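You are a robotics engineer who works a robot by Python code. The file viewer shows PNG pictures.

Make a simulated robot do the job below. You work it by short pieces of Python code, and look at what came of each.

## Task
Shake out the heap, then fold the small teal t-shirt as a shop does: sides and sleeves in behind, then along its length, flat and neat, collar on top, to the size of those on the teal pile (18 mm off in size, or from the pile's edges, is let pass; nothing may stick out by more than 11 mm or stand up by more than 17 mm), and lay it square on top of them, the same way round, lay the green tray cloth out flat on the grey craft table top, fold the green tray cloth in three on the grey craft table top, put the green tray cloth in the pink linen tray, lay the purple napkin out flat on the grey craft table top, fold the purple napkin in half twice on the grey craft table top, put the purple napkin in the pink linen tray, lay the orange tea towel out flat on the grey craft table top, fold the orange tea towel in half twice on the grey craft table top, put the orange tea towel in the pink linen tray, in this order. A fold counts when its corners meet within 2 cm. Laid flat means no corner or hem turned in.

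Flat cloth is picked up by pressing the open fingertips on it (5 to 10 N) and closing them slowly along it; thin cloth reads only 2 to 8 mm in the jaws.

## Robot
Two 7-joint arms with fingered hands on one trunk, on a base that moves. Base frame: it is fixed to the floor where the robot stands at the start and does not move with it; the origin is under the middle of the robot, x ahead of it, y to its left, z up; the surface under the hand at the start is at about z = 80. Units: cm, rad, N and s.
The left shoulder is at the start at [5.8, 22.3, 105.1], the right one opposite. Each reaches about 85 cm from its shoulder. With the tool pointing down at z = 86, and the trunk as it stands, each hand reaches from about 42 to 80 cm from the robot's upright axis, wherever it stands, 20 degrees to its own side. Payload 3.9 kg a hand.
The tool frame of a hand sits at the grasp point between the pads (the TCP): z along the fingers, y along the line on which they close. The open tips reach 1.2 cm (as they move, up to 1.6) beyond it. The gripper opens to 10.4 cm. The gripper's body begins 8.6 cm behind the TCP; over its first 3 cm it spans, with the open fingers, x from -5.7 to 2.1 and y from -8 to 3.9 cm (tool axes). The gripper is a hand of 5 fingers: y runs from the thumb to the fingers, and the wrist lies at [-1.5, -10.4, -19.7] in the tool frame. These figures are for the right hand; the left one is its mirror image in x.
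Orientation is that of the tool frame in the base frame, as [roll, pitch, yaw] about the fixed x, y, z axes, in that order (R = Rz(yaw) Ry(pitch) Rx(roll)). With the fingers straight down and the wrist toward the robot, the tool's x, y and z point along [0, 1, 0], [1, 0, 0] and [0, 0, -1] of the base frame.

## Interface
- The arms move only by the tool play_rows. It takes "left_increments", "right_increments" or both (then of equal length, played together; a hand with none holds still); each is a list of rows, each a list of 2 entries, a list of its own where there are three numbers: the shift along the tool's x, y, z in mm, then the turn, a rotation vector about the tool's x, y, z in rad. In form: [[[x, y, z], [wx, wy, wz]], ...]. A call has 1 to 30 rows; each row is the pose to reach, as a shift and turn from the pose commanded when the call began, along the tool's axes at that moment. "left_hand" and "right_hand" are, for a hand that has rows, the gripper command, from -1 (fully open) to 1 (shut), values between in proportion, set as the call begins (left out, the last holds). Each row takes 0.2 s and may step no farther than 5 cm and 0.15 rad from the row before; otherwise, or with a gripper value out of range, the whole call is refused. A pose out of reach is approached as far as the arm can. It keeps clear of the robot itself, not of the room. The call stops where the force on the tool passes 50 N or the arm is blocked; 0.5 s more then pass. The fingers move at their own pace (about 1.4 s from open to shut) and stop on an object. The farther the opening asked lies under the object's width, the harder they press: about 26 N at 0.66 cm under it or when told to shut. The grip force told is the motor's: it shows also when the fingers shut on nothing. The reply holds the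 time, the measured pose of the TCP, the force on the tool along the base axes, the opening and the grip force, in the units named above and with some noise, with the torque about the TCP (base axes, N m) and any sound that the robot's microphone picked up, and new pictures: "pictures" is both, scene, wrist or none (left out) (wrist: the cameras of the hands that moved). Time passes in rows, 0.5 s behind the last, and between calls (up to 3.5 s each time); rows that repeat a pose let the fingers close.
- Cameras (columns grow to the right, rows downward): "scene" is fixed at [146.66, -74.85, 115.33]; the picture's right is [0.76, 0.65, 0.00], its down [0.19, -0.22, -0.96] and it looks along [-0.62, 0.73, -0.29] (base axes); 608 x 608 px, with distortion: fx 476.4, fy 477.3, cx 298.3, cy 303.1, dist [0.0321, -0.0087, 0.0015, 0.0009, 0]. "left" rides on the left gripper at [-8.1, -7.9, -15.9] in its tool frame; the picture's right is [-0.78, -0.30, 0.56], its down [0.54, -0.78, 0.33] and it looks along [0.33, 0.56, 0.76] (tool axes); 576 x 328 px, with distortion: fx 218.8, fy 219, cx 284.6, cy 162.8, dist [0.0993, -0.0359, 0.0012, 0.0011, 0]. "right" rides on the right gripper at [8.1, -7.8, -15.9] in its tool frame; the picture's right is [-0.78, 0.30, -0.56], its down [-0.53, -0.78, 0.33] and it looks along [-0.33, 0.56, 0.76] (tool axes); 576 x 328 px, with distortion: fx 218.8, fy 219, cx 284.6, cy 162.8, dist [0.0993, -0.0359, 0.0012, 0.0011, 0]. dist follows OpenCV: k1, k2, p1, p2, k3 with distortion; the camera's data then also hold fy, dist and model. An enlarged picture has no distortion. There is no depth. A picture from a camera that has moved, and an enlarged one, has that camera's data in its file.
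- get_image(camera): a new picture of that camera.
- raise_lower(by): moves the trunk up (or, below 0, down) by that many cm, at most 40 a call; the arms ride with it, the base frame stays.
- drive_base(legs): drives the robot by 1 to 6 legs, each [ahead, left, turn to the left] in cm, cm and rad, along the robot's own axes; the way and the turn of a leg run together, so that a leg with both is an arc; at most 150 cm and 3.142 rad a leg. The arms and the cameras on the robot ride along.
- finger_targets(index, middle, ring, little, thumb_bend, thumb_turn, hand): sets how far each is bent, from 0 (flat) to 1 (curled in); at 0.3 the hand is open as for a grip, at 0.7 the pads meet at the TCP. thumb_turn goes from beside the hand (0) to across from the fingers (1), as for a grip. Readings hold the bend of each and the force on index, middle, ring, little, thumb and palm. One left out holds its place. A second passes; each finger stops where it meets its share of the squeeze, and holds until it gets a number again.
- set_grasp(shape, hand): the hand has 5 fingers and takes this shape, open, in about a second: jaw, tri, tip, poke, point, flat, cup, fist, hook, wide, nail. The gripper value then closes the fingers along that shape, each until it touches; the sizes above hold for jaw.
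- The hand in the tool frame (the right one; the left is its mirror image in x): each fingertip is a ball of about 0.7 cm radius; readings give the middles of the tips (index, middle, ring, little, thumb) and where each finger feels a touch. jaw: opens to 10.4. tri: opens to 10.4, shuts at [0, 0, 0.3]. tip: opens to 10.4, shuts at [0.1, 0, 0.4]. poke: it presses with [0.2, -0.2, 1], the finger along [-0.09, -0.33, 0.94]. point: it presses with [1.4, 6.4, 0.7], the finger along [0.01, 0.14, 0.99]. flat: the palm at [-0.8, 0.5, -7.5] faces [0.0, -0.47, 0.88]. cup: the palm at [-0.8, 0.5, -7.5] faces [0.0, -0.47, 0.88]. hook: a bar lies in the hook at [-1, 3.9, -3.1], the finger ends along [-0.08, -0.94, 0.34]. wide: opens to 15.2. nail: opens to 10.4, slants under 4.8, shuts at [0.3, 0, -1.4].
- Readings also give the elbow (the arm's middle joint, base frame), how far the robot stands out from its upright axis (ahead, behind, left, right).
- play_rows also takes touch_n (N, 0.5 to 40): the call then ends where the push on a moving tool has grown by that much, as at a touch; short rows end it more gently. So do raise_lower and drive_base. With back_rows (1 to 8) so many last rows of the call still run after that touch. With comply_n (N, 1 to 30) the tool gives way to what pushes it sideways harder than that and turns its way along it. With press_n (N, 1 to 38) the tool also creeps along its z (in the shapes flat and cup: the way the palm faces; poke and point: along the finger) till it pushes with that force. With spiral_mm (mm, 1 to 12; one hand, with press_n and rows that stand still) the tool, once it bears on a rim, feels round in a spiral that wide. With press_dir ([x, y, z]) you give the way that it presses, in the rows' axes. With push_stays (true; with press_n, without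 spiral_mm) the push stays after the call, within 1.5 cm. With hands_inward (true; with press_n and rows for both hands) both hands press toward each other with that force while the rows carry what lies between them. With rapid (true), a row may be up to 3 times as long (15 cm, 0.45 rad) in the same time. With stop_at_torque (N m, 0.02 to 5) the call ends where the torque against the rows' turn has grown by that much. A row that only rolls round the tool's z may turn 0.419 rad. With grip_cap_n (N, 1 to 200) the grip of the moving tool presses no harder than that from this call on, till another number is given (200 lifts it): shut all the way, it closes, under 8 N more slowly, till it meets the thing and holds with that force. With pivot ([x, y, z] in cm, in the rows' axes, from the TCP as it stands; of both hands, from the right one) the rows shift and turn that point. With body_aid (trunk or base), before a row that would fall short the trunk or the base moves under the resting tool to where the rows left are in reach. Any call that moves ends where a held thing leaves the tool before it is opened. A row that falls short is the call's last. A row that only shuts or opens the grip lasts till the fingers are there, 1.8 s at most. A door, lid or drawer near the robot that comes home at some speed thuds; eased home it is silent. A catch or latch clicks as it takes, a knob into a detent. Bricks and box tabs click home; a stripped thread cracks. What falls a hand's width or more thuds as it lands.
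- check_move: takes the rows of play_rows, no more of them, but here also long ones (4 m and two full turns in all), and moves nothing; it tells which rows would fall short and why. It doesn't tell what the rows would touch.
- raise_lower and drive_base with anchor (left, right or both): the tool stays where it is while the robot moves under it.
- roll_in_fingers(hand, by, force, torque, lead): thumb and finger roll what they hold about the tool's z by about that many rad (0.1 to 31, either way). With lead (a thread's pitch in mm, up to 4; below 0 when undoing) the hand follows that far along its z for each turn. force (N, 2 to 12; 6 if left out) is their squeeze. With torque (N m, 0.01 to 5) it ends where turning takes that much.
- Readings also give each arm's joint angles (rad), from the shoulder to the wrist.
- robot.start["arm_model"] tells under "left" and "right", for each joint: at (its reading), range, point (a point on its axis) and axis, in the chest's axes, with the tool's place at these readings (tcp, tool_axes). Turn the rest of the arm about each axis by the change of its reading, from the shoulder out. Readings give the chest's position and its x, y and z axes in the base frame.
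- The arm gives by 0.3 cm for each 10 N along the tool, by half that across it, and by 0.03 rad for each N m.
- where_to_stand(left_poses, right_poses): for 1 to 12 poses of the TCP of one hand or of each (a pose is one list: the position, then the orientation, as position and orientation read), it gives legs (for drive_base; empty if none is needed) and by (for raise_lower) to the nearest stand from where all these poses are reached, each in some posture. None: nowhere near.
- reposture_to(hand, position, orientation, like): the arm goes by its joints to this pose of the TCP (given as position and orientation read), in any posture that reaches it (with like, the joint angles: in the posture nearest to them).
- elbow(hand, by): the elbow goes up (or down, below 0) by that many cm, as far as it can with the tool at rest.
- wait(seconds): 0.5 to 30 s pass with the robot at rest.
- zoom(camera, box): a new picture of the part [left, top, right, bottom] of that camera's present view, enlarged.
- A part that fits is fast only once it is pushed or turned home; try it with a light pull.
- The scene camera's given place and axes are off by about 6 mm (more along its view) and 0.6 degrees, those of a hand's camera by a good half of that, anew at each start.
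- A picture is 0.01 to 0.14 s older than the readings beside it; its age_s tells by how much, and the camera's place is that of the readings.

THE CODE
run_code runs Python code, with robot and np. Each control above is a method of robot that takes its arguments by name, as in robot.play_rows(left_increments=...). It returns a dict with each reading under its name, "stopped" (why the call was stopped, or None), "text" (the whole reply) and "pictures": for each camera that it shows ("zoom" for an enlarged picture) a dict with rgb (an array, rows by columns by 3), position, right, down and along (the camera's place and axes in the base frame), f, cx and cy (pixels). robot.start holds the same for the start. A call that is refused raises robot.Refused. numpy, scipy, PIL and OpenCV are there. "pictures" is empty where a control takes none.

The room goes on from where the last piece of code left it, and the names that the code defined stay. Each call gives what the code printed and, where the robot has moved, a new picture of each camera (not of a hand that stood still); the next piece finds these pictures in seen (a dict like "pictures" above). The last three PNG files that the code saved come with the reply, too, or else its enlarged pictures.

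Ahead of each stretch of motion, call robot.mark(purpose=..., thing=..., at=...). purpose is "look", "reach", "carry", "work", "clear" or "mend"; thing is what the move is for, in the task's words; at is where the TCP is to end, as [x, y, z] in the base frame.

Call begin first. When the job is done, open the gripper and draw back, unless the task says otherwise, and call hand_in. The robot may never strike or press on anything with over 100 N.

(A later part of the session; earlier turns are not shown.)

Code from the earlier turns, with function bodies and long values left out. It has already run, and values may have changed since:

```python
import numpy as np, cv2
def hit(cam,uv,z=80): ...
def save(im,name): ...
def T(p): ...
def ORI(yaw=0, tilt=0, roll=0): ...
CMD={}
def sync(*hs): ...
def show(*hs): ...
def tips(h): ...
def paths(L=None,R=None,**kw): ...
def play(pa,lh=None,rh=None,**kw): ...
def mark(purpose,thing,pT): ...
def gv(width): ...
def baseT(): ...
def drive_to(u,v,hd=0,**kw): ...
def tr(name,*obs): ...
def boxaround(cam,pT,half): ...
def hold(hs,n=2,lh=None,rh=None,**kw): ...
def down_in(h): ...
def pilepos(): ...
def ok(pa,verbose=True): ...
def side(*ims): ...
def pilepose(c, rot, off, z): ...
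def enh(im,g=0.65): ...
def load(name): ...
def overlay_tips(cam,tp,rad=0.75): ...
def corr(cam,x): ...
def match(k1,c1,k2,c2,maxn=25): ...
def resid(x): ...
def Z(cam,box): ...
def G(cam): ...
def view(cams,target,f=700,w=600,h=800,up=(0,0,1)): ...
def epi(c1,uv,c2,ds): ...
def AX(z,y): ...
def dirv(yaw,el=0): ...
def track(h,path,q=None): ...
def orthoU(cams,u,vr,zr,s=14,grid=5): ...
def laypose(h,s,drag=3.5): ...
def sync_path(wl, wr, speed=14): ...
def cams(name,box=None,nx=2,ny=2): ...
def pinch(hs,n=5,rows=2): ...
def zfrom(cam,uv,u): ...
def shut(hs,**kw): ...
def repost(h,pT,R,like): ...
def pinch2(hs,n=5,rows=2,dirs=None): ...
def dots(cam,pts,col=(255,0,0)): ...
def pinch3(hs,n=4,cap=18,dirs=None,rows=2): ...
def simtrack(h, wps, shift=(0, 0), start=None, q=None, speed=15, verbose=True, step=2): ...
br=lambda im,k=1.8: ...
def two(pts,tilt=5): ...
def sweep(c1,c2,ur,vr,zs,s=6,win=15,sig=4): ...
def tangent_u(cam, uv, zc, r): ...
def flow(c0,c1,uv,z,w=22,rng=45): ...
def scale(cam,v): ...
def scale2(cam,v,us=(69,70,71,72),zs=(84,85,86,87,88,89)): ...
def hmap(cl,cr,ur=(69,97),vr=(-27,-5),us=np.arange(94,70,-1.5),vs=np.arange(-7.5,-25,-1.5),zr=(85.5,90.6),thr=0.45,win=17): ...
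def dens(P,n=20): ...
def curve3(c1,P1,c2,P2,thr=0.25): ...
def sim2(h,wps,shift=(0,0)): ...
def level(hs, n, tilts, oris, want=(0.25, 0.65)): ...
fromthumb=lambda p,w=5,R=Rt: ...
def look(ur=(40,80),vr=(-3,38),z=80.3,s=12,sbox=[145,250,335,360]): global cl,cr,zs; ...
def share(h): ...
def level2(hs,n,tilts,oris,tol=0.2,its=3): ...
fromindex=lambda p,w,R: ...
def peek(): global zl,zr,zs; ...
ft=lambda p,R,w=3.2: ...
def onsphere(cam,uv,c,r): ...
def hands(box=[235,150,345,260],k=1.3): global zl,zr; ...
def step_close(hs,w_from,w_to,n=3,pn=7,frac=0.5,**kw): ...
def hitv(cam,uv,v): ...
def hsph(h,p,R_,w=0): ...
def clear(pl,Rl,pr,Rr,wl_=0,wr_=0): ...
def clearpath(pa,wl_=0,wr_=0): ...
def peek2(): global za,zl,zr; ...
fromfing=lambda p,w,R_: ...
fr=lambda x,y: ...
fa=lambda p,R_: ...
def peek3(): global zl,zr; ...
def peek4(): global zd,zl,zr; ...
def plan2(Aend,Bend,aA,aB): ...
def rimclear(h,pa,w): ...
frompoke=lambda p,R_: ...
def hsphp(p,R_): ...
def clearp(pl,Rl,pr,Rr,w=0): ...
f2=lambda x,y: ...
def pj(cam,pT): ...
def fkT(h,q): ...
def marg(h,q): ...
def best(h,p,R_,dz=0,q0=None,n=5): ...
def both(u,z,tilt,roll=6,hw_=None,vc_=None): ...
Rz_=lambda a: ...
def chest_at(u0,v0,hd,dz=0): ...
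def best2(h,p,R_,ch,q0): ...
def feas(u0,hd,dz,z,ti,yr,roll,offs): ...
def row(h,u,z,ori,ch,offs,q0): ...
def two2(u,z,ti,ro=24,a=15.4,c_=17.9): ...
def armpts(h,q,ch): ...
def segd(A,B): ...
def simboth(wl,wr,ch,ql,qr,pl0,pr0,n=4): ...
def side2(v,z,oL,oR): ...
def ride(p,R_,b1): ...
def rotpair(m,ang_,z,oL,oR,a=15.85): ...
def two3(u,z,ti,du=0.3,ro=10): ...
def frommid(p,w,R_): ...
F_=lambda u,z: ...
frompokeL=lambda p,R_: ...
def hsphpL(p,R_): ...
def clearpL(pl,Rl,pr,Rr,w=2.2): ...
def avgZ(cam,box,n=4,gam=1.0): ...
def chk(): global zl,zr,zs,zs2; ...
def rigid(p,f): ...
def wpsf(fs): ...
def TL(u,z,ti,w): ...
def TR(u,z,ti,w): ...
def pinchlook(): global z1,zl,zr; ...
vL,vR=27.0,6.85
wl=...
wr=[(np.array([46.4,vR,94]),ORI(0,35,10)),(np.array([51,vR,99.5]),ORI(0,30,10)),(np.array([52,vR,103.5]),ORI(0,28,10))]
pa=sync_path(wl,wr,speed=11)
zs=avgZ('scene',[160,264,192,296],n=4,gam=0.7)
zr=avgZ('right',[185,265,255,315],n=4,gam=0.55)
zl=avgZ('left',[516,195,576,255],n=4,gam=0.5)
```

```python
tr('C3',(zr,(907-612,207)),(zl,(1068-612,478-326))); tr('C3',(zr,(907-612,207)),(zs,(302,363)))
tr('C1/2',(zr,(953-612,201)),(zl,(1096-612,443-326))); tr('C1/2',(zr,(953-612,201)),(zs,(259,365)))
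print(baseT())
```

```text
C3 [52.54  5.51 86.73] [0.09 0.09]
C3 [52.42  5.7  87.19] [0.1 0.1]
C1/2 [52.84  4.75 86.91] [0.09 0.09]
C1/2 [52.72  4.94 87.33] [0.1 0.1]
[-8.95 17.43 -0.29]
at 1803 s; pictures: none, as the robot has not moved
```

```python
mark('carry','orange tea towel',(69,44.4,103.5))
drive_to(8,55.0,0); show()
zs=avgZ('scene',[255,195,475,345],n=1); cl_=G('left'); cr_=G('right')
save(zs['rgb'],'a.png'); save(side(br(cl_['rgb'],1.2),cr_['rgb']),'b.png')
```

```text
base [ 8.03 55.15  0.11] None
L T [ 68.49  65.07 103.94] ytr [ 0.2 28.1 -9.6] F [-0.5  0.2 -1.1] w 0.25 gf 5.2 ff [0.0, 0.0, 0.0, 0.0, 0.0, 0.0] q [ 1.54  0.6  -0.92  1.93  0.61 -1.46  1.06]
R T [ 68.56  44.74 103.85] ytr [ 0.3 28.5 10. ] F [0.7 0.3 0.1] w 0.0 gf 10.8 ff [0.0, 0.0, 0.1, 0.1, 0.1, 0.1] q [ 2.1   0.71 -1.63  1.93  0.81 -1.14  1.45]
  t 1806.2 stopped None
at 1807 s; pictures: scene, right, left, a.png, b.png
```

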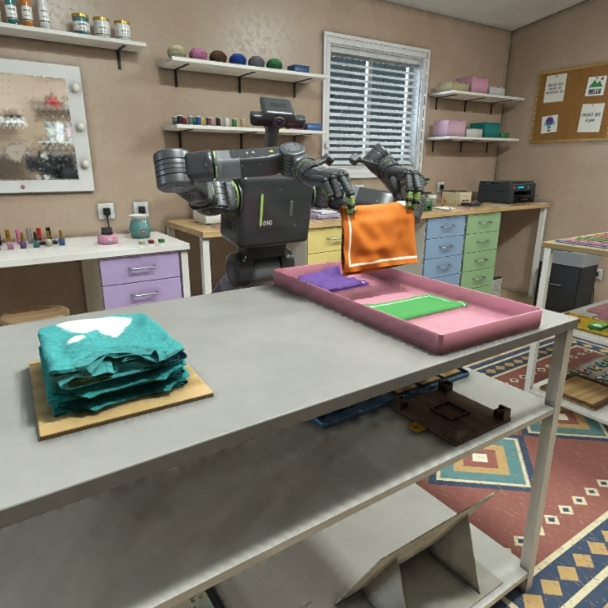

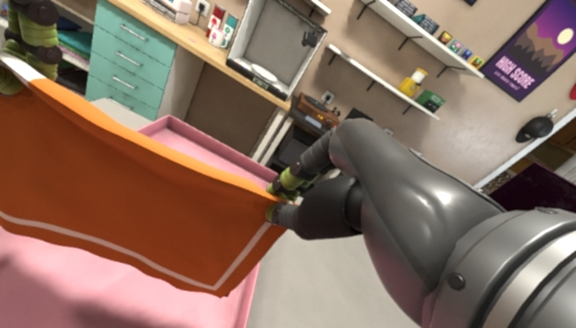

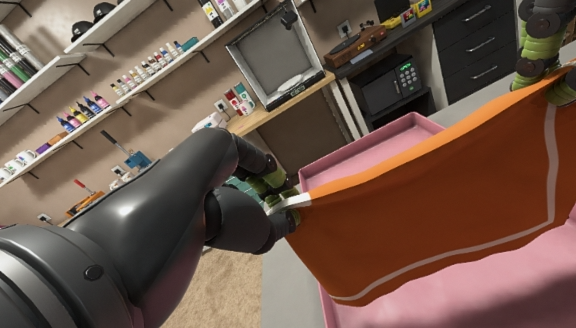

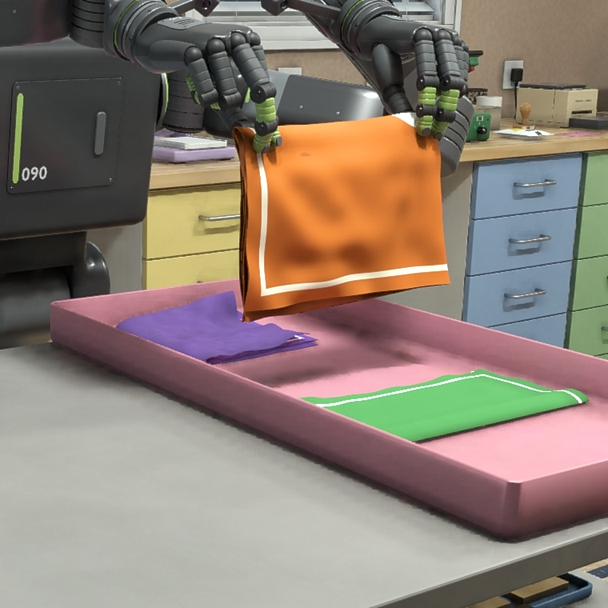

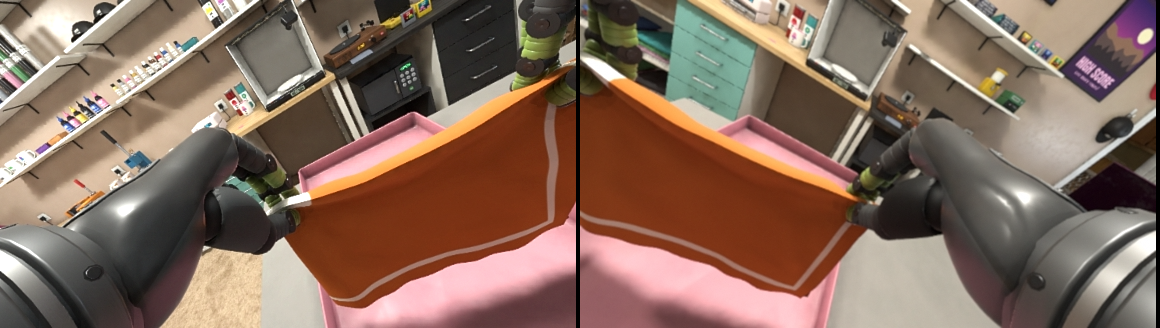

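```python
zn=avgZ('scene',[335,270,385,305],n=3,gam=0.7); zg=avgZ('scene',[355,285,475,330],n=2)
save(side(zn['rgb'],zg['rgb']),'a.png')
for q in [(320,290),(325,325),(301,172),(412,114)]: print('L',np.round(T(hit(cl_,q,84.4)),1))
for q in [(259,262),(247,325),(168,117)]: print('R',np.round(T(hit(cr_,q,84.4)),1))
curve3(cr_,[(10,228),(50,240),(100,258),(150,275),(200,293),(220,297)],cl_,[(333,302),(345,305),(362,307),(385,292),(420,282),(450,270),(485,266),(510,253),(535,240),(555,231)],thr=0.3)
print(np.round(T(hit(cl_,(333,302),87.2)),1))
```

```text
L [73.  70.5 84.4]
L [68.7 70.7 84.4]
L [104.6  69.1  84.4]
L [104.7  38.8  84.4]
R [77.8 38.7 84.4]
R [68.9 38.6 84.4]
R [105.3  69.3  84.4]
(10, 228) [[70.2, 67.3, 83.8], [64.5, 61.3, 94.6], [63.7, 60.3, 96.3], [61.2, 57.7, 101.0], [60.5, 56.9, 102.4], [59.0, 55.3, 105.2]]
(50, 240) [[85.3, 75.5, 56.3], [68.3, 61.7, 87.8], [62.1, 56.6, 99.5], [59.3, 54.4, 104.8]]
(100, 258) [[-356.6, -152.5, 880.2], [65.4, 55.6, 93.2], [60.4, 53.1, 102.7]]
(150, 275) [[28.7, 46.2, 161.5], [74.3, 52.8, 76.5], [62.1, 51.0, 99.6]]
(200, 293) [[41.4, 52.8, 137.9], [66.6, 46.6, 91.2]]
(220, 297) [[43.6, 53.8, 133.6], [70.3, 43.2, 84.8]]
[69.4 68.1 87.2]
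at 1807 s; pictures: a.png
```

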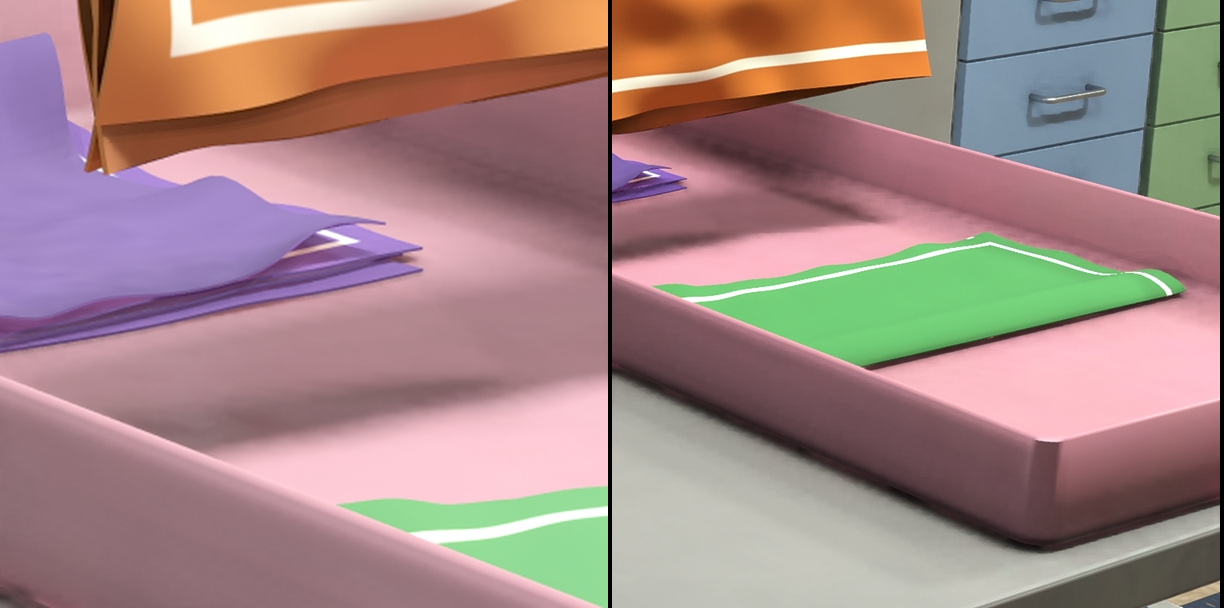

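```python
vL,vR=64.45,44.2
def two4(u,z,ti,ro=10): return (np.array([u,vL,z]),ORI(0,ti,-ro)),(np.array([u,vR,z]),ORI(0,ti,ro))
seq=[two4(78,102.2,32),two4(84,99.8,36),two4(79,98.0,38),two4(74.5,96.6,38),two4(70.5,95.0,38)]
wl=[s[0] for s in seq]; wr=[s[1] for s in seq]
pa=sync_path(wl,wr,speed=11)
rest=[two4(65,90,35),two4(61.6,85.5,30),two4(60.4,83.2,28)]
full=sync_path(wl+[s[0] for s in rest],wr+[s[1] for s in rest],speed=11)
print(rimclear('left',full,0.4),rimclear('right',full,0.4)); print(sim2('left',wl+[s[0] for s in rest])); print(sim2('right',wr+[s[1] for s in rest]))
if ok(pa) and clearpath(pa)>1.2:
    mark('carry','orange tea towel',rest[-1][1][0])
    play(pa); show()
    zs=avgZ('scene',[320,215,470,335],n=1); cl_=G('left'); cr_=G('right')
    save(zs['rgb'],'a.png'); save(side(br(cl_['rgb'],1.4),br(cr_['rgb'],1.2)),'b.png')
```

```text
1.7 1.6
(np.float64(0.0), array([ 1.  ,  0.41, -1.08,  1.34,  0.08, -1.41,  0.92]), array([ 1.54,  0.73, -0.93,  2.24,  0.6 , -0.94,  1.31]), array([ 1.  ,  0.73, -1.08,  2.24,  0.08, -1.32,  1.31]), array([33., 97., 88.]))
(np.float64(0.0), array([ 1.62,  0.5 , -1.77,  1.35,  0.14, -1.28,  1.36]), array([ 2.08,  0.8 , -1.64,  2.24,  0.79, -0.75,  1.79]), array([ 1.62,  0.8 , -1.77,  2.24,  0.14, -1.28,  1.79]), array([ 37.,  10., 101.]))
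OK
clearance (5.2, 21, 21) row 0 of 16
L T [70.59 64.47 94.87] ytr [-0.1 37.8 -9.7] F [-0.3  0.3  0.2] w 0.01 gf 5.1 ff [0.0, 0.0, 0.0, 0.0, 0.0, 0.0] q [ 1.26  0.64 -1.    1.98  0.2  -1.2   1.17]
R T [70.67 44.27 94.91] ytr [-0.1 38.  10.1] F [ 0.3 -1.1  0.2] w 0.0 gf 10.8 ff [0.0, 0.0, 0.0, 0.1, 0.1, 0.0] q [ 1.81  0.74 -1.67  1.98  0.27 -1.1   1.66]
  t 1810.9 stopped None
at 1811 s; pictures: scene, right, left, a.png, b.png
```

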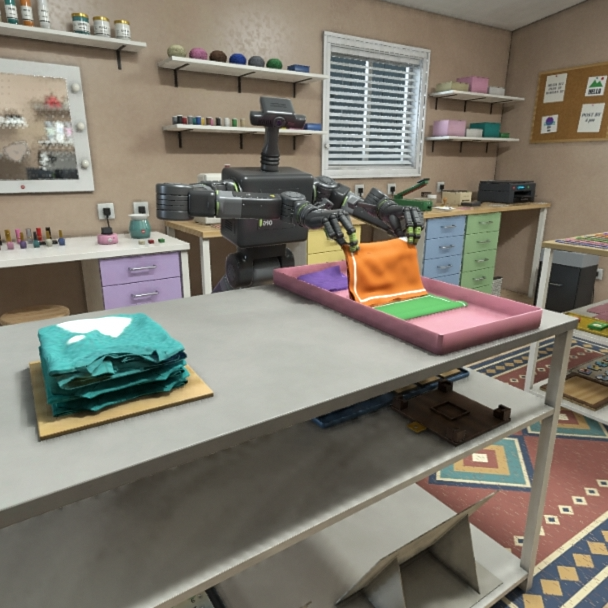

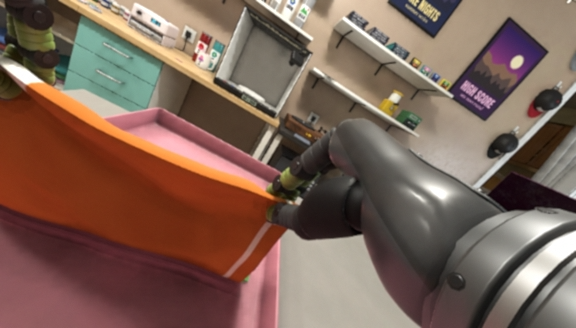

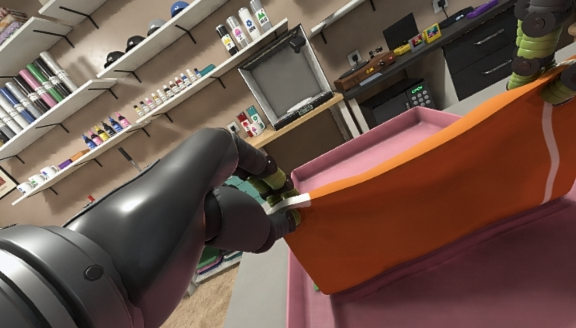

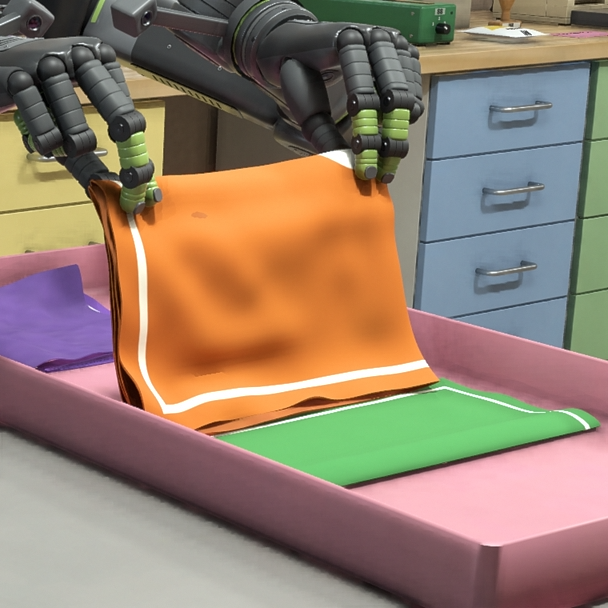

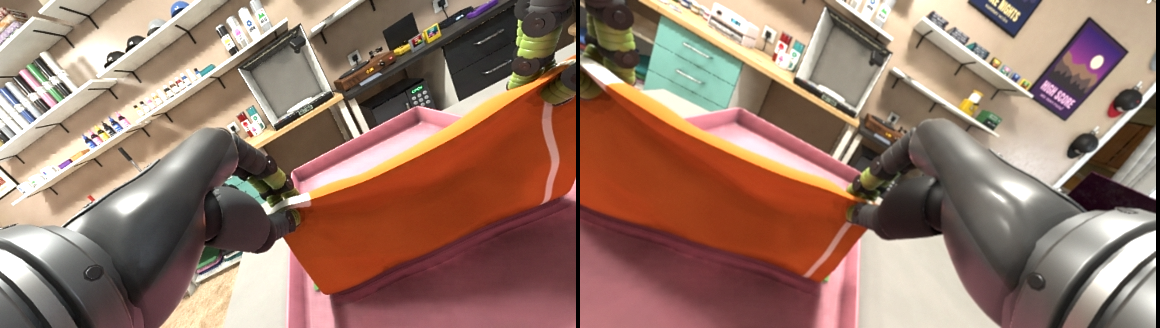

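```python
for q in [(438,381),(300,412),(215,434)]: print(np.round(T(hit(zs,q,81.0)),1))
rest=[two4(66.8,92.0,37),two4(63.2,88.2,34),two4(60.8,85.0,30),two4(59.8,83.2,28)]
wl=[s[0] for s in rest]; wr=[s[1] for s in rest]
pa=sync_path(wl,wr,speed=9)
print(rimclear('left',pa,0.4),rimclear('right',pa,0.4))
if ok(pa):
    mark('carry','orange tea towel',wr[-1][0])
    play(pa); show()
    zs=avgZ('scene',[310,240,450,335],n=1); cl_=G('left'); cr_=G('right')
    save(zs['rgb'],'a.png'); save(side(br(cl_['rgb'],1.2),br(cr_['rgb'],1.1)),'b.png')
```

```text
[75.3 67.9 81. ]
[75.9 54.8 81. ]
[76.7 47.  81. ]
1.7 1.6
OK
L T [59.87 64.55 82.76] ytr [-0.  27.9 -9.7] F [ 0.1  0.2 -0.8] w 0.0 gf 5.0 ff [0.1, 0.0, 0.0, 0.0, 0.0, 0.0] q [ 0.99  0.73 -1.08  2.26  0.06 -1.33  1.31]
R T [59.99 44.13 82.97] ytr [-0.1 28.  10.3] F [ 0.7  0.3 -0.3] w 0.0 gf 10.6 ff [0.0, 0.0, 0.0, 0.1, 0.0, 0.0] q [ 1.61  0.8  -1.77  2.26  0.13 -1.29  1.79]
  t 1814.2 stopped None
at 1814 s; pictures: scene, right, left, a.png, b.png
```

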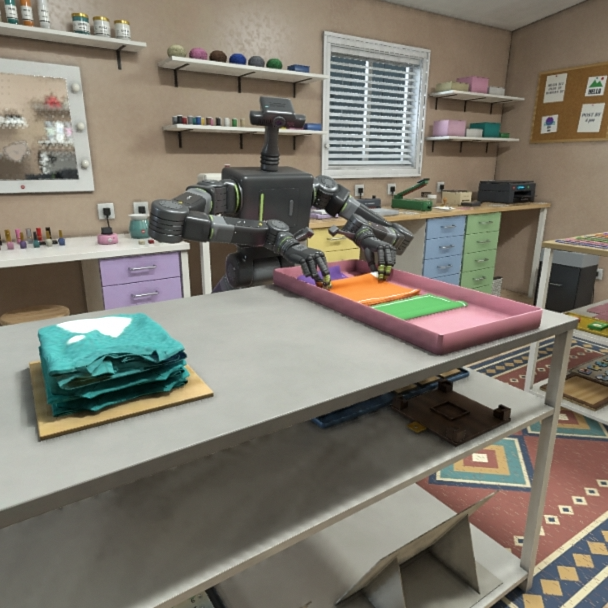

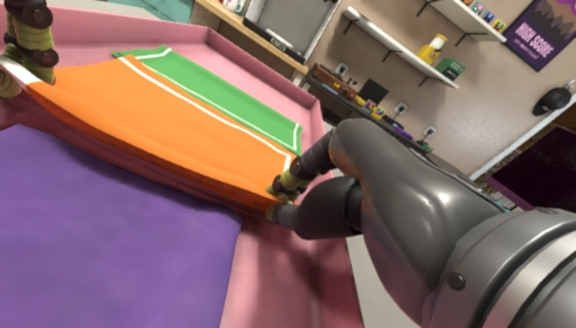

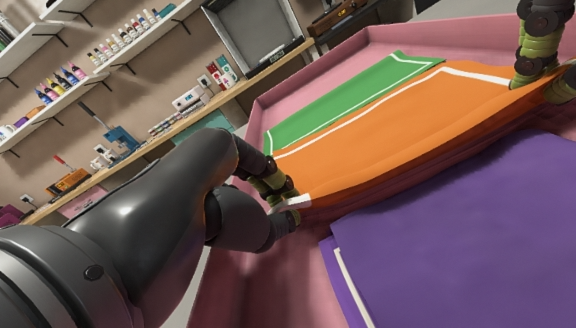

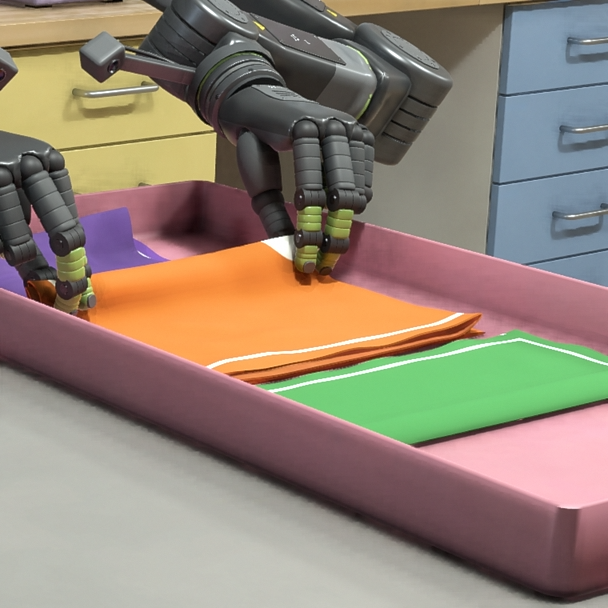

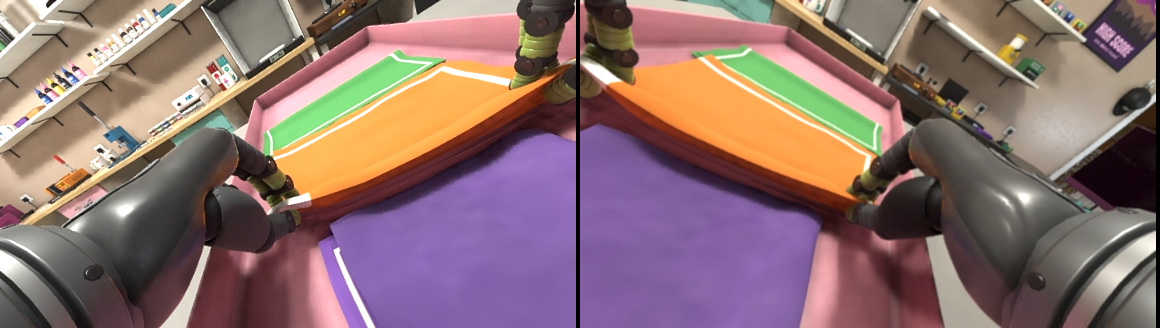

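```python
sync('left','right'); pl=T(CMD['left'][0]); pr=T(CMD['right'][0])
wl=[(pl+[-1.4,0.15,0.9],ORI(0,28,-10))]; wr=[(pr+[-1.4,-0.15,0.75],ORI(0,28,10))]
pa=paths(L=wl,R=wr,n=4); print(rimclear('left',pa,3.6),rimclear('right',pa,3.6))
mark('clear','orange tea towel',wr[0][0])
play(pa,lh=gv(3.6),rh=gv(3.6)); hold(['left','right'],2); show(); print(tips('left')[[0,1,4]],tips('right')[[0,1,4]])
zs=avgZ('scene',[310,240,450,335],n=1); zl=avgZ('left',[230,150,390,290],n=1,gam=0.8); zr=avgZ('right',[180,150,340,290],n=1,gam=0.8)
save(zs['rgb'],'a.png'); save(side(zl['rgb'],zr['rgb']),'b.png')
```

```text
1.4 1.5
L T [58.5  64.64 83.81] ytr [  0.3  28.2 -10.5] F [ 0.2 -0.  -1.2] w 3.69 gf 0.2 ff [0.1, 0.1, 0.0, 0.1, 0.0, 0.0] q [ 0.98  0.75 -1.07  2.31  0.07 -1.36  1.32]
R T [58.77 43.99 83.8 ] ytr [-0.1 28.  10.3] F [-0.4 -0.6  0.3] w 3.68 gf 0.0 ff [0.1, 0.1, 0.1, 0.0, 0.1, 0.0] q [ 1.61  0.82 -1.76  2.31  0.14 -1.33  1.79]
  t 1816.4 stopped None
[[60.88 63.66 84.72]
 [60.98 65.5  84.53]
 [56.36 64.63 82.3 ]] [[61.12 44.96 84.78]
 [61.21 43.3  84.47]
 [56.53 44.09 82.3 ]]
at 1816 s; pictures: scene, right, left, a.png, b.png
```

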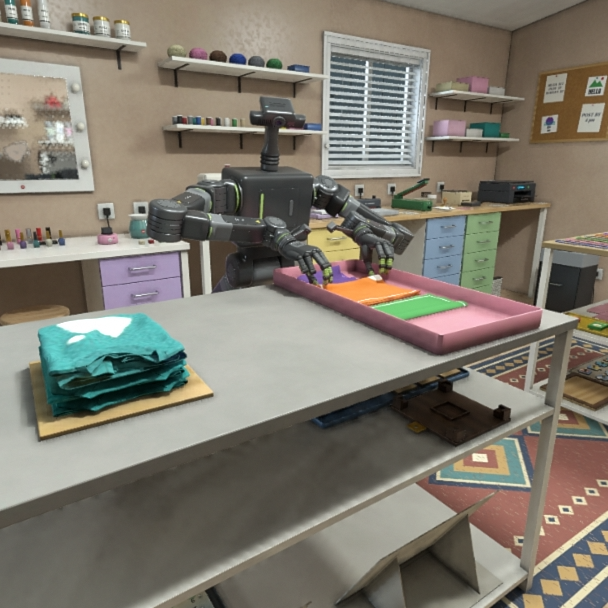

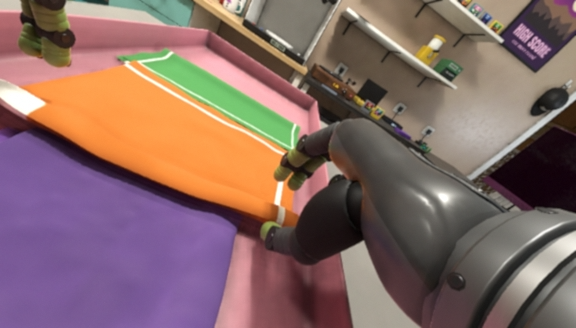

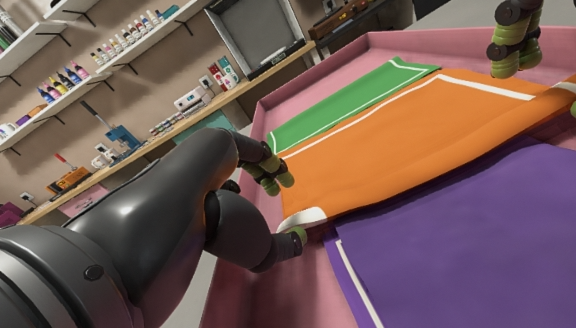

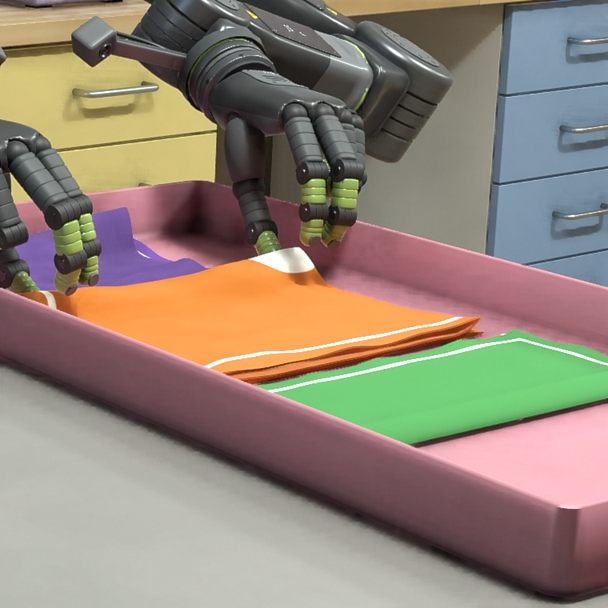

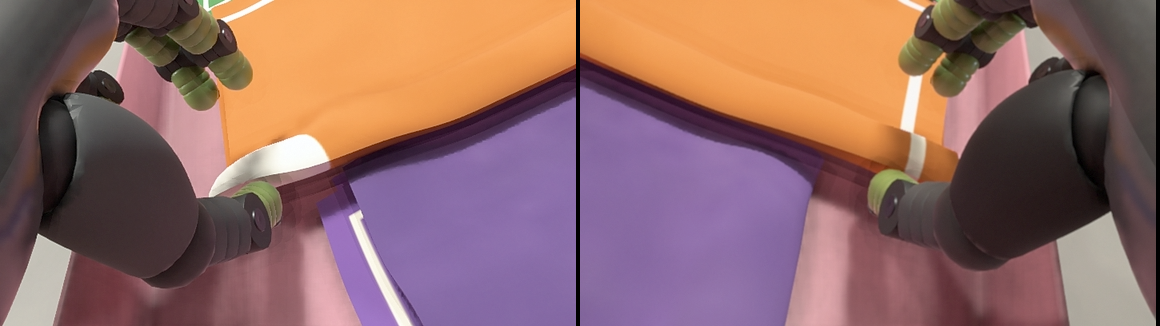

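```python
pl=T(CMD['left'][0]); pr=T(CMD['right'][0])
wl=[(pl+[-1.4,0.1,0.5],ORI(0,27,-10)),(pl+[-1.6,0,4.0],ORI(0,20,-10)),(np.array([62,64.5,91.5]),ORI(0,8,-8))]
wr=[(pr+[-1.4,-0.1,0.5],ORI(0,27,10)),(pr+[-1.6,0,4.0],ORI(0,20,10)),(np.array([62,42.0,91.5]),ORI(0,8,8))]
pa=sync_path(wl,wr,speed=8); print(rimclear('left',pa,3.6),rimclear('right',pa,3.6))
if ok(pa) and clearpath(pa,3.6,3.6)>1.2:
    mark('clear','orange tea towel',wr[-1][0])
    play(pa); show()
    look(ur=(38,92),vr=(35,74),z=81,s=11,sbox=[290,240,470,345])
```

```text
2.4 2.4
OK
clearance (5.5, 21, 21) row 4 of 8
L T [62.23 64.43 91.5 ] ytr [-0.   8.  -8.3] F [ 0.4 -0.1  0.1] w 3.69 gf 0.1 ff [0.1, 0.0, 0.0, 0.1, 0.0, 0.1] q [ 1.33  0.58 -0.9   2.02  0.73 -1.65  1.1 ]
R T [61.96 42.16 91.61] ytr [0.1 8.1 7.8] F [-0.7 -0.8 -0.3] w 3.68 gf 0.1 ff [0.1, 0.1, 0.0, 0.0, 0.0, 0.0] q [ 1.9   0.8  -1.58  2.05  0.98 -1.27  1.39]
  t 1819.1 stopped None
at 1819 s; pictures: scene, right, left, b.png, c.png, a.png
```

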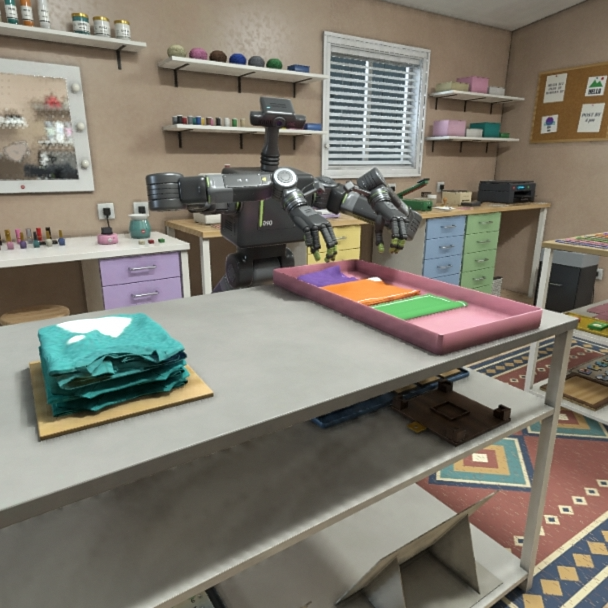

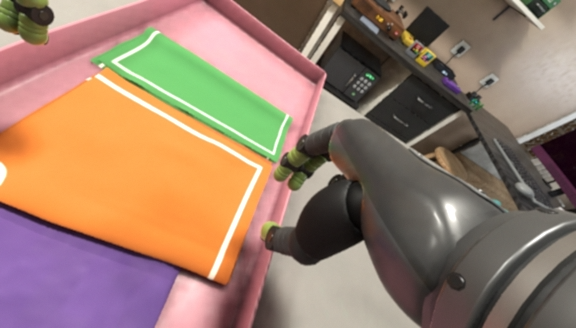

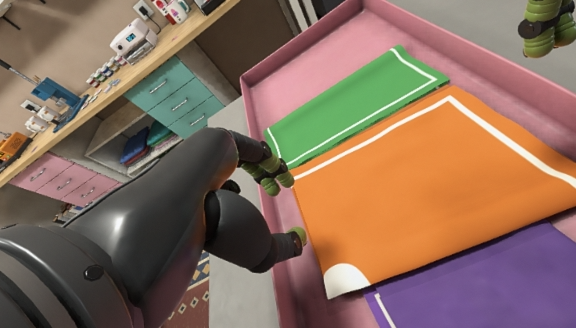

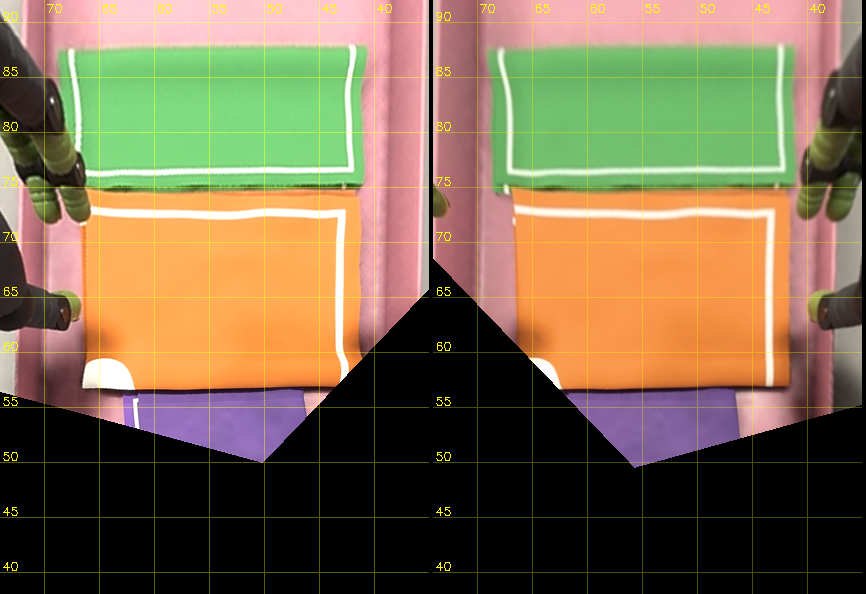

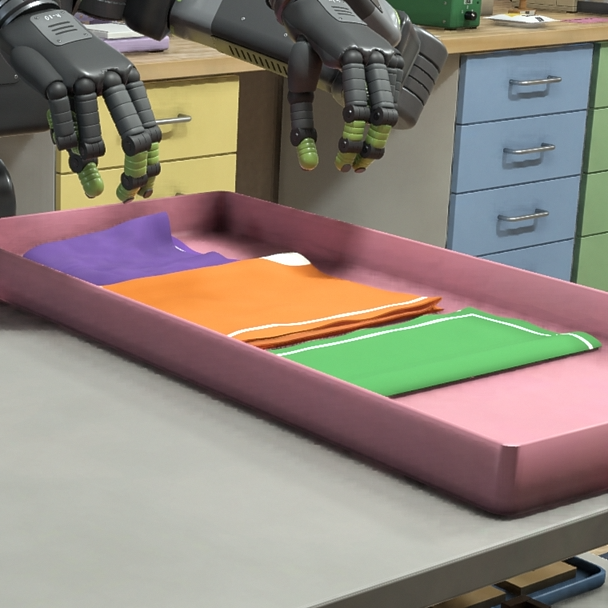

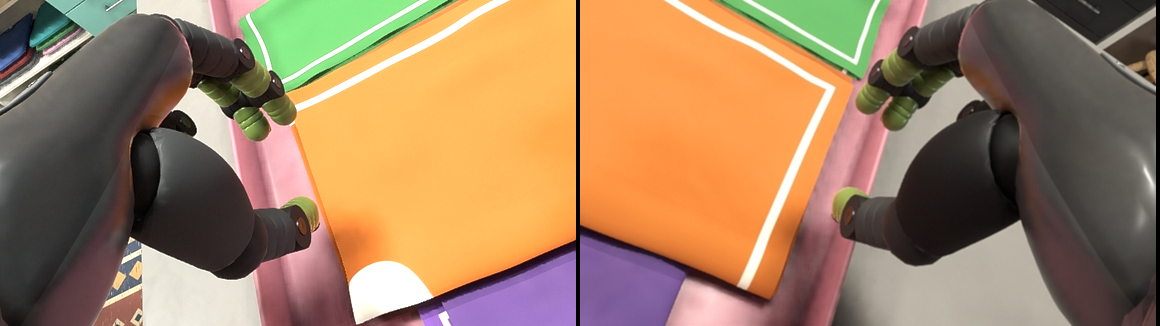

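```python
zl=avgZ('left',[425,65,480,105],n=5,gam=0.9); zr=avgZ('right',[240,145,295,185],n=5,gam=1.0); zs=avgZ('scene',[352,290,392,320],n=4,gam=0.8)
zl2=avgZ('left',[440,60,576,200],n=3); zr2=avgZ('right',[60,30,140,100],n=3)
save(np.vstack([side(zl['rgb'],zr['rgb']),side(zl2['rgb'],zr2['rgb'])]),'a.png'); save(zs['rgb'],'b.png')
```

```text
at 1819 s; pictures: a.png, b.png
```

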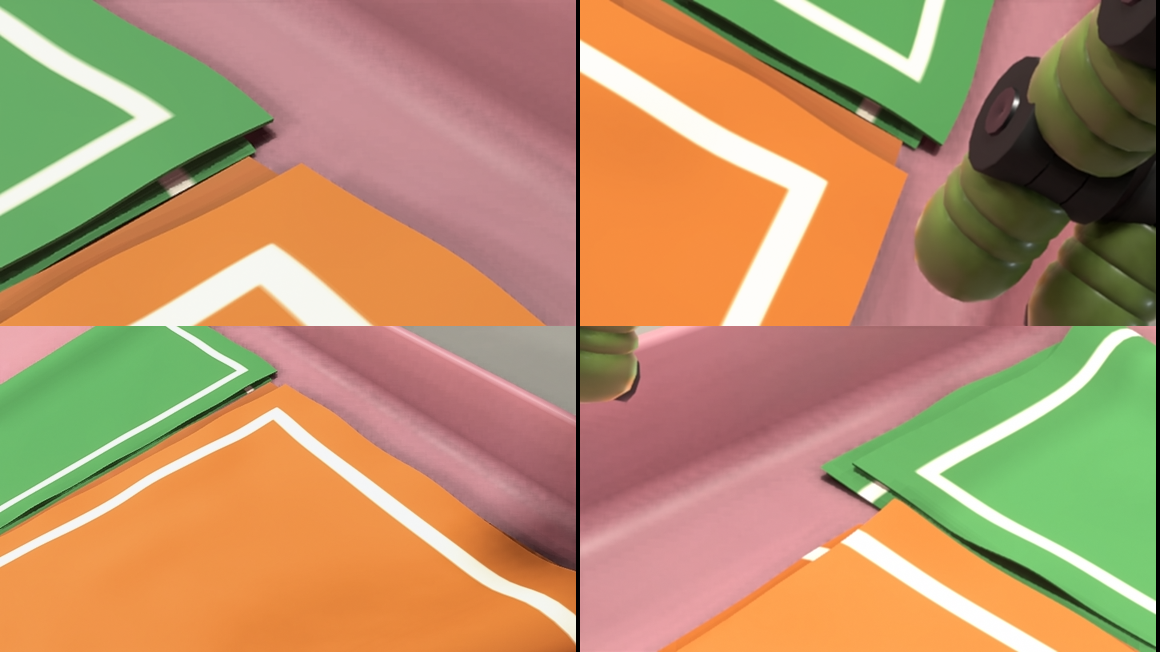

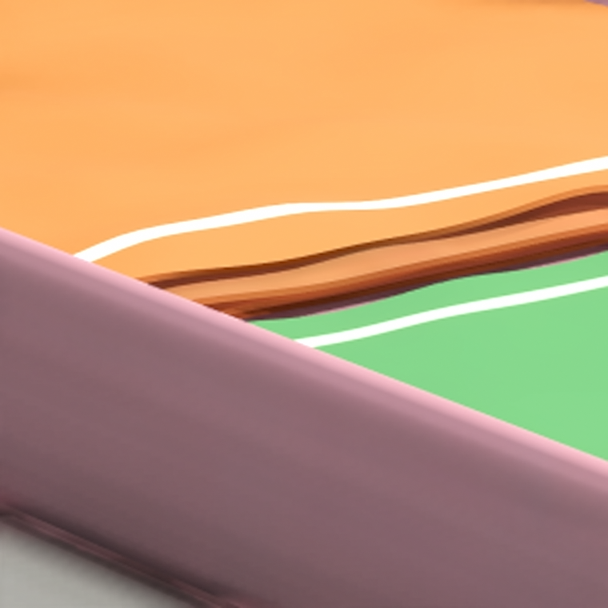

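```python
c0=tr('C0',(zl,(302,164)),(zr,(907-580,175)))
c1=tr('C1',(zl,(250,156)),(zr,(901-580,143)))
g0=tr('green top',(zl,(273,120)),(zr,(940-580,146)))
zs2=avgZ('scene',[400,278,436,308],n=4,gam=0.8); save(zs2['rgb'],'a.png')
print(np.linalg.norm(c0-c1))
```

```text
C0 [73.76 41.59 81.32] [0.02 0.02]
C1 [74.47 41.91 81.25] [0.01 0.01]
green top [75.08 41.1  81.06] [0.01 0.01]
0.7865743253371629
at 1819 s; pictures: a.png
```

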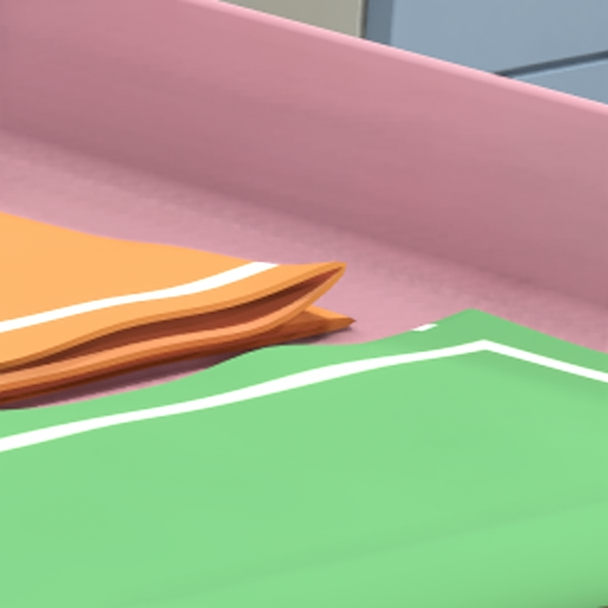

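```python
ua=tr('upper',(zs2,(345,266)),(zr2,(893-580,499-326)))
la=tr('lower',(zs2,(354,322)),(zr2,(860-580,525-326)))
print(np.round(T(hit(zr2,(808-580,555-326),80.8)),2), np.round(T(hit(zr2,(845-580,538-326),81.9)),2))
print(np.linalg.norm(ua-c0),np.linalg.norm(ua-c1))
# the pile and the rest of the scene
zp=avgZ('scene',[20,290,230,450],n=2); zt=avgZ('scene',[265,245,550,365],n=2)
save(side(zp['rgb'],zt['rgb']),'a.png')
```

```text
upper [74.15 66.22 81.89] [0.03 0.03]
lower [73.79 66.94 80.69] [0.04 0.04]
[71.89 66.82 80.8 ] [72.12 65.93 81.9 ]
24.640436084253345 24.320976785294494
at 1819 s; pictures: a.png
```

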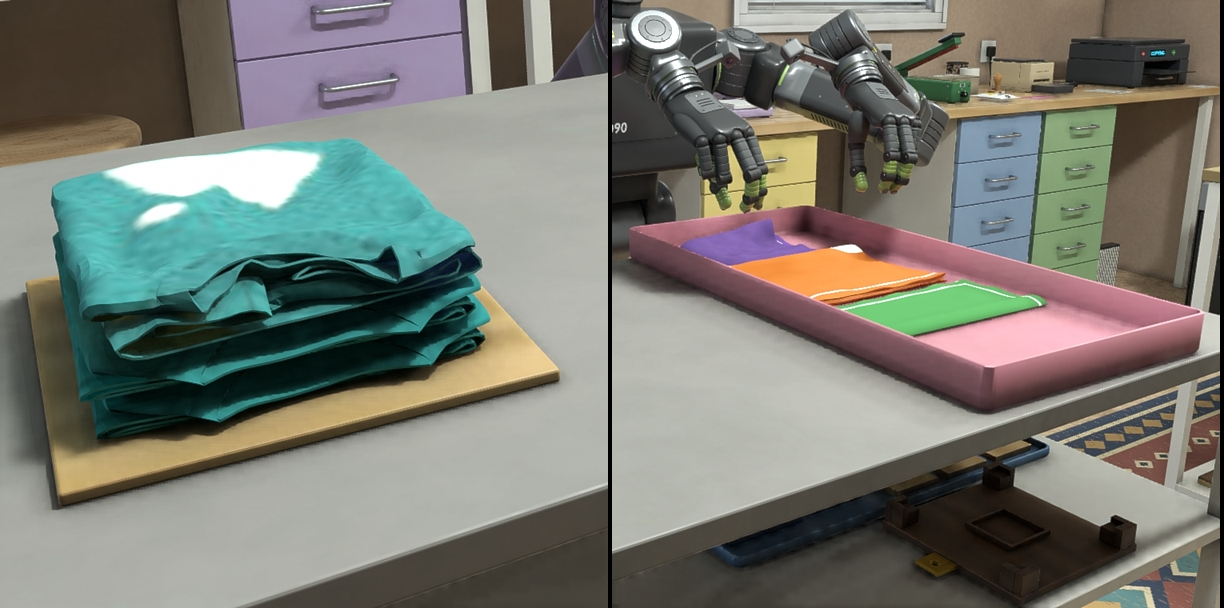

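```python
wl=[(np.array([52.5,65.5,95]),ORI(0,5,-8))]; wr=[(np.array([52.5,41.5,95]),ORI(0,5,8))]
print(sim2('left',wl),sim2('right',wr))
pa=sync_path(wl,wr,speed=12)
if ok(pa) and clearpath(pa,10,10)>1.2:
    mark('clear','orange tea towel',wr[-1][0])
    play(pa,lh=-1,rh=-1); show()
    look(ur=(38,92),vr=(35,74),z=81,s=11,sbox=[285,250,385,310])
```

```text
(np.float64(0.0), array([ 1.34,  0.59, -0.89,  2.07,  0.75, -1.92,  1.12]), array([ 1.38,  0.62, -0.8 ,  2.3 ,  0.92, -1.69,  1.27]), array([ 1.38,  0.62, -0.8 ,  2.3 ,  0.92, -1.92,  1.27]), array([39., 95., 96.])) (np.float64(0.0), array([ 1.91,  0.82, -1.58,  2.09,  1.  , -1.44,  1.4 ]), array([ 2.01,  0.89, -1.51,  2.32,  1.17, -1.29,  1.5 ]), array([ 2.01,  0.89, -1.51,  2.32,  1.17, -1.44,  1.5 ]), array([ 35.,   8., 110.]))
OK
clearance (6.5, 21, 21) row 0 of 5
L T [52.33 65.5  95.24] ytr [ 0.   5.3 -8.3] F [-0.3 -0.1  0.4] w 9.77 gf 0.0 ff [0.0, 0.1, 0.0, 0.1, 0.1, 0.0] q [ 1.51  0.7  -0.94  2.32  1.   -1.82  1.36]
R T [52.63 41.75 94.98] ytr [-0.   5.3  7.7] F [0.3 0.1 0.3] w 10.28 gf 0.0 ff [0.0, 0.0, 0.0, 0.0, 0.0, 0.1] q [ 2.04  0.88 -1.52  2.32  1.17 -1.44  1.52]
  t 1821.2 stopped None
at 1823 s; pictures: scene, right, left, b.png, c.png, a.png
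```

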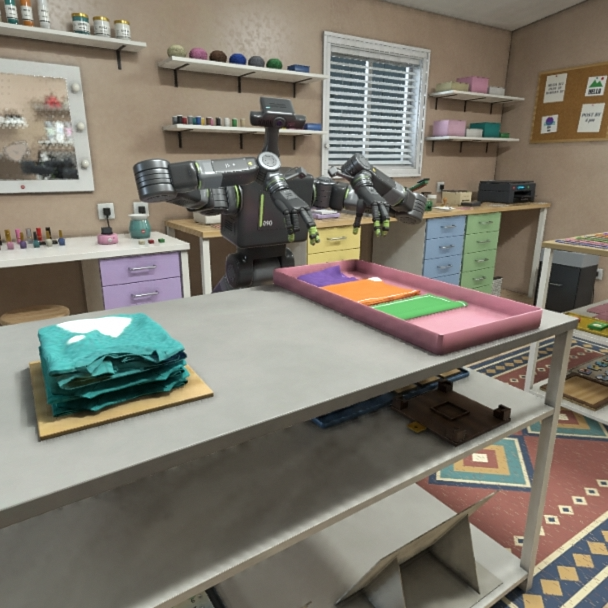

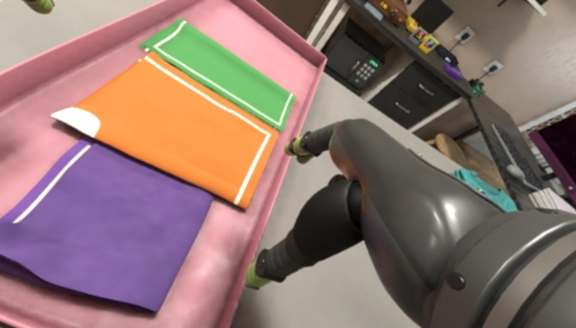

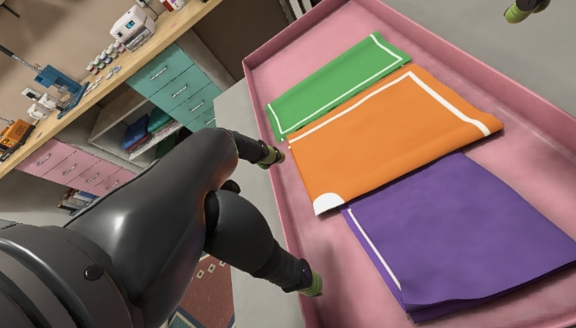

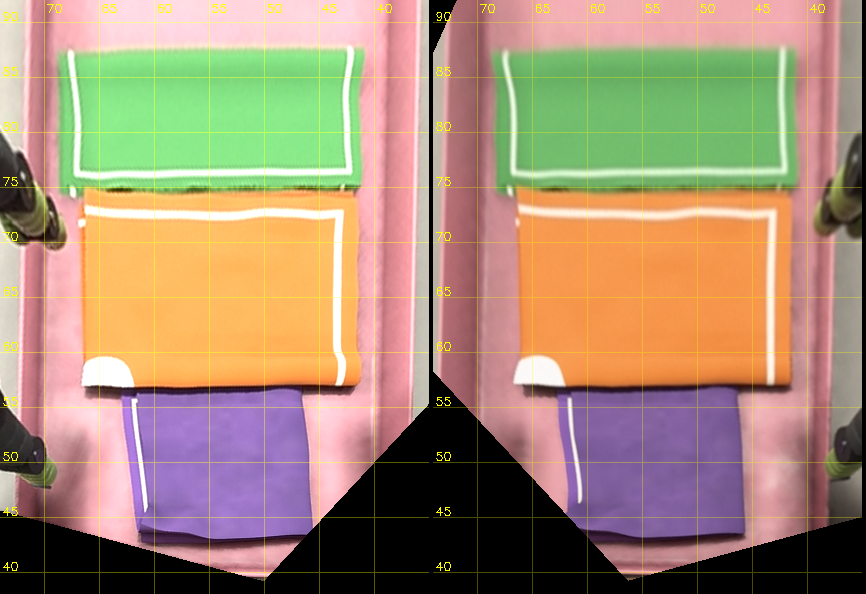

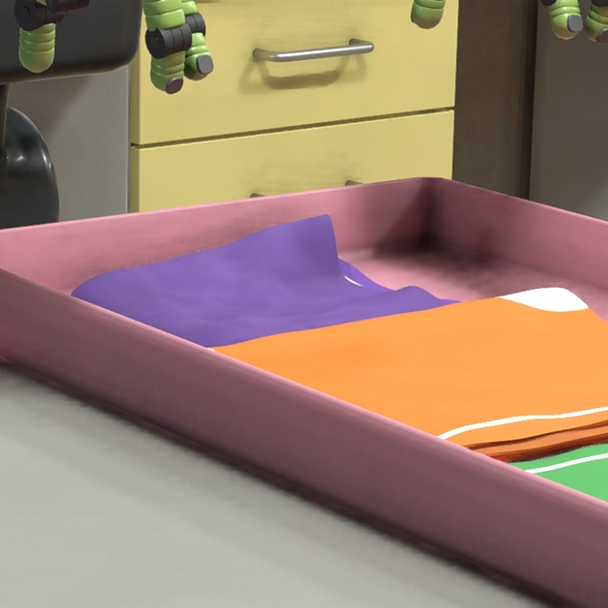

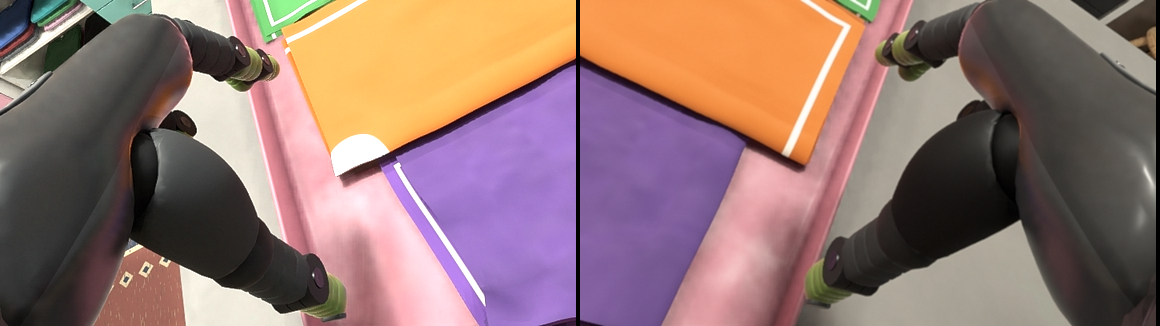

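```python
zl=avgZ('left',[320,185,375,230],n=5,gam=0.7); zr=avgZ('right',[55,120,115,165],n=5,gam=0.7)
zl2=avgZ('left',[375,265,475,328],n=3,gam=0.7); zr2=avgZ('right',[0,200,80,290],n=3,gam=0.7)
save(np.vstack([side(zl['rgb'],zr['rgb']),side(zl2['rgb'],zr2['rgb'])]),'a.png')
```

```text
at 1827 s; pictures: a.png
```

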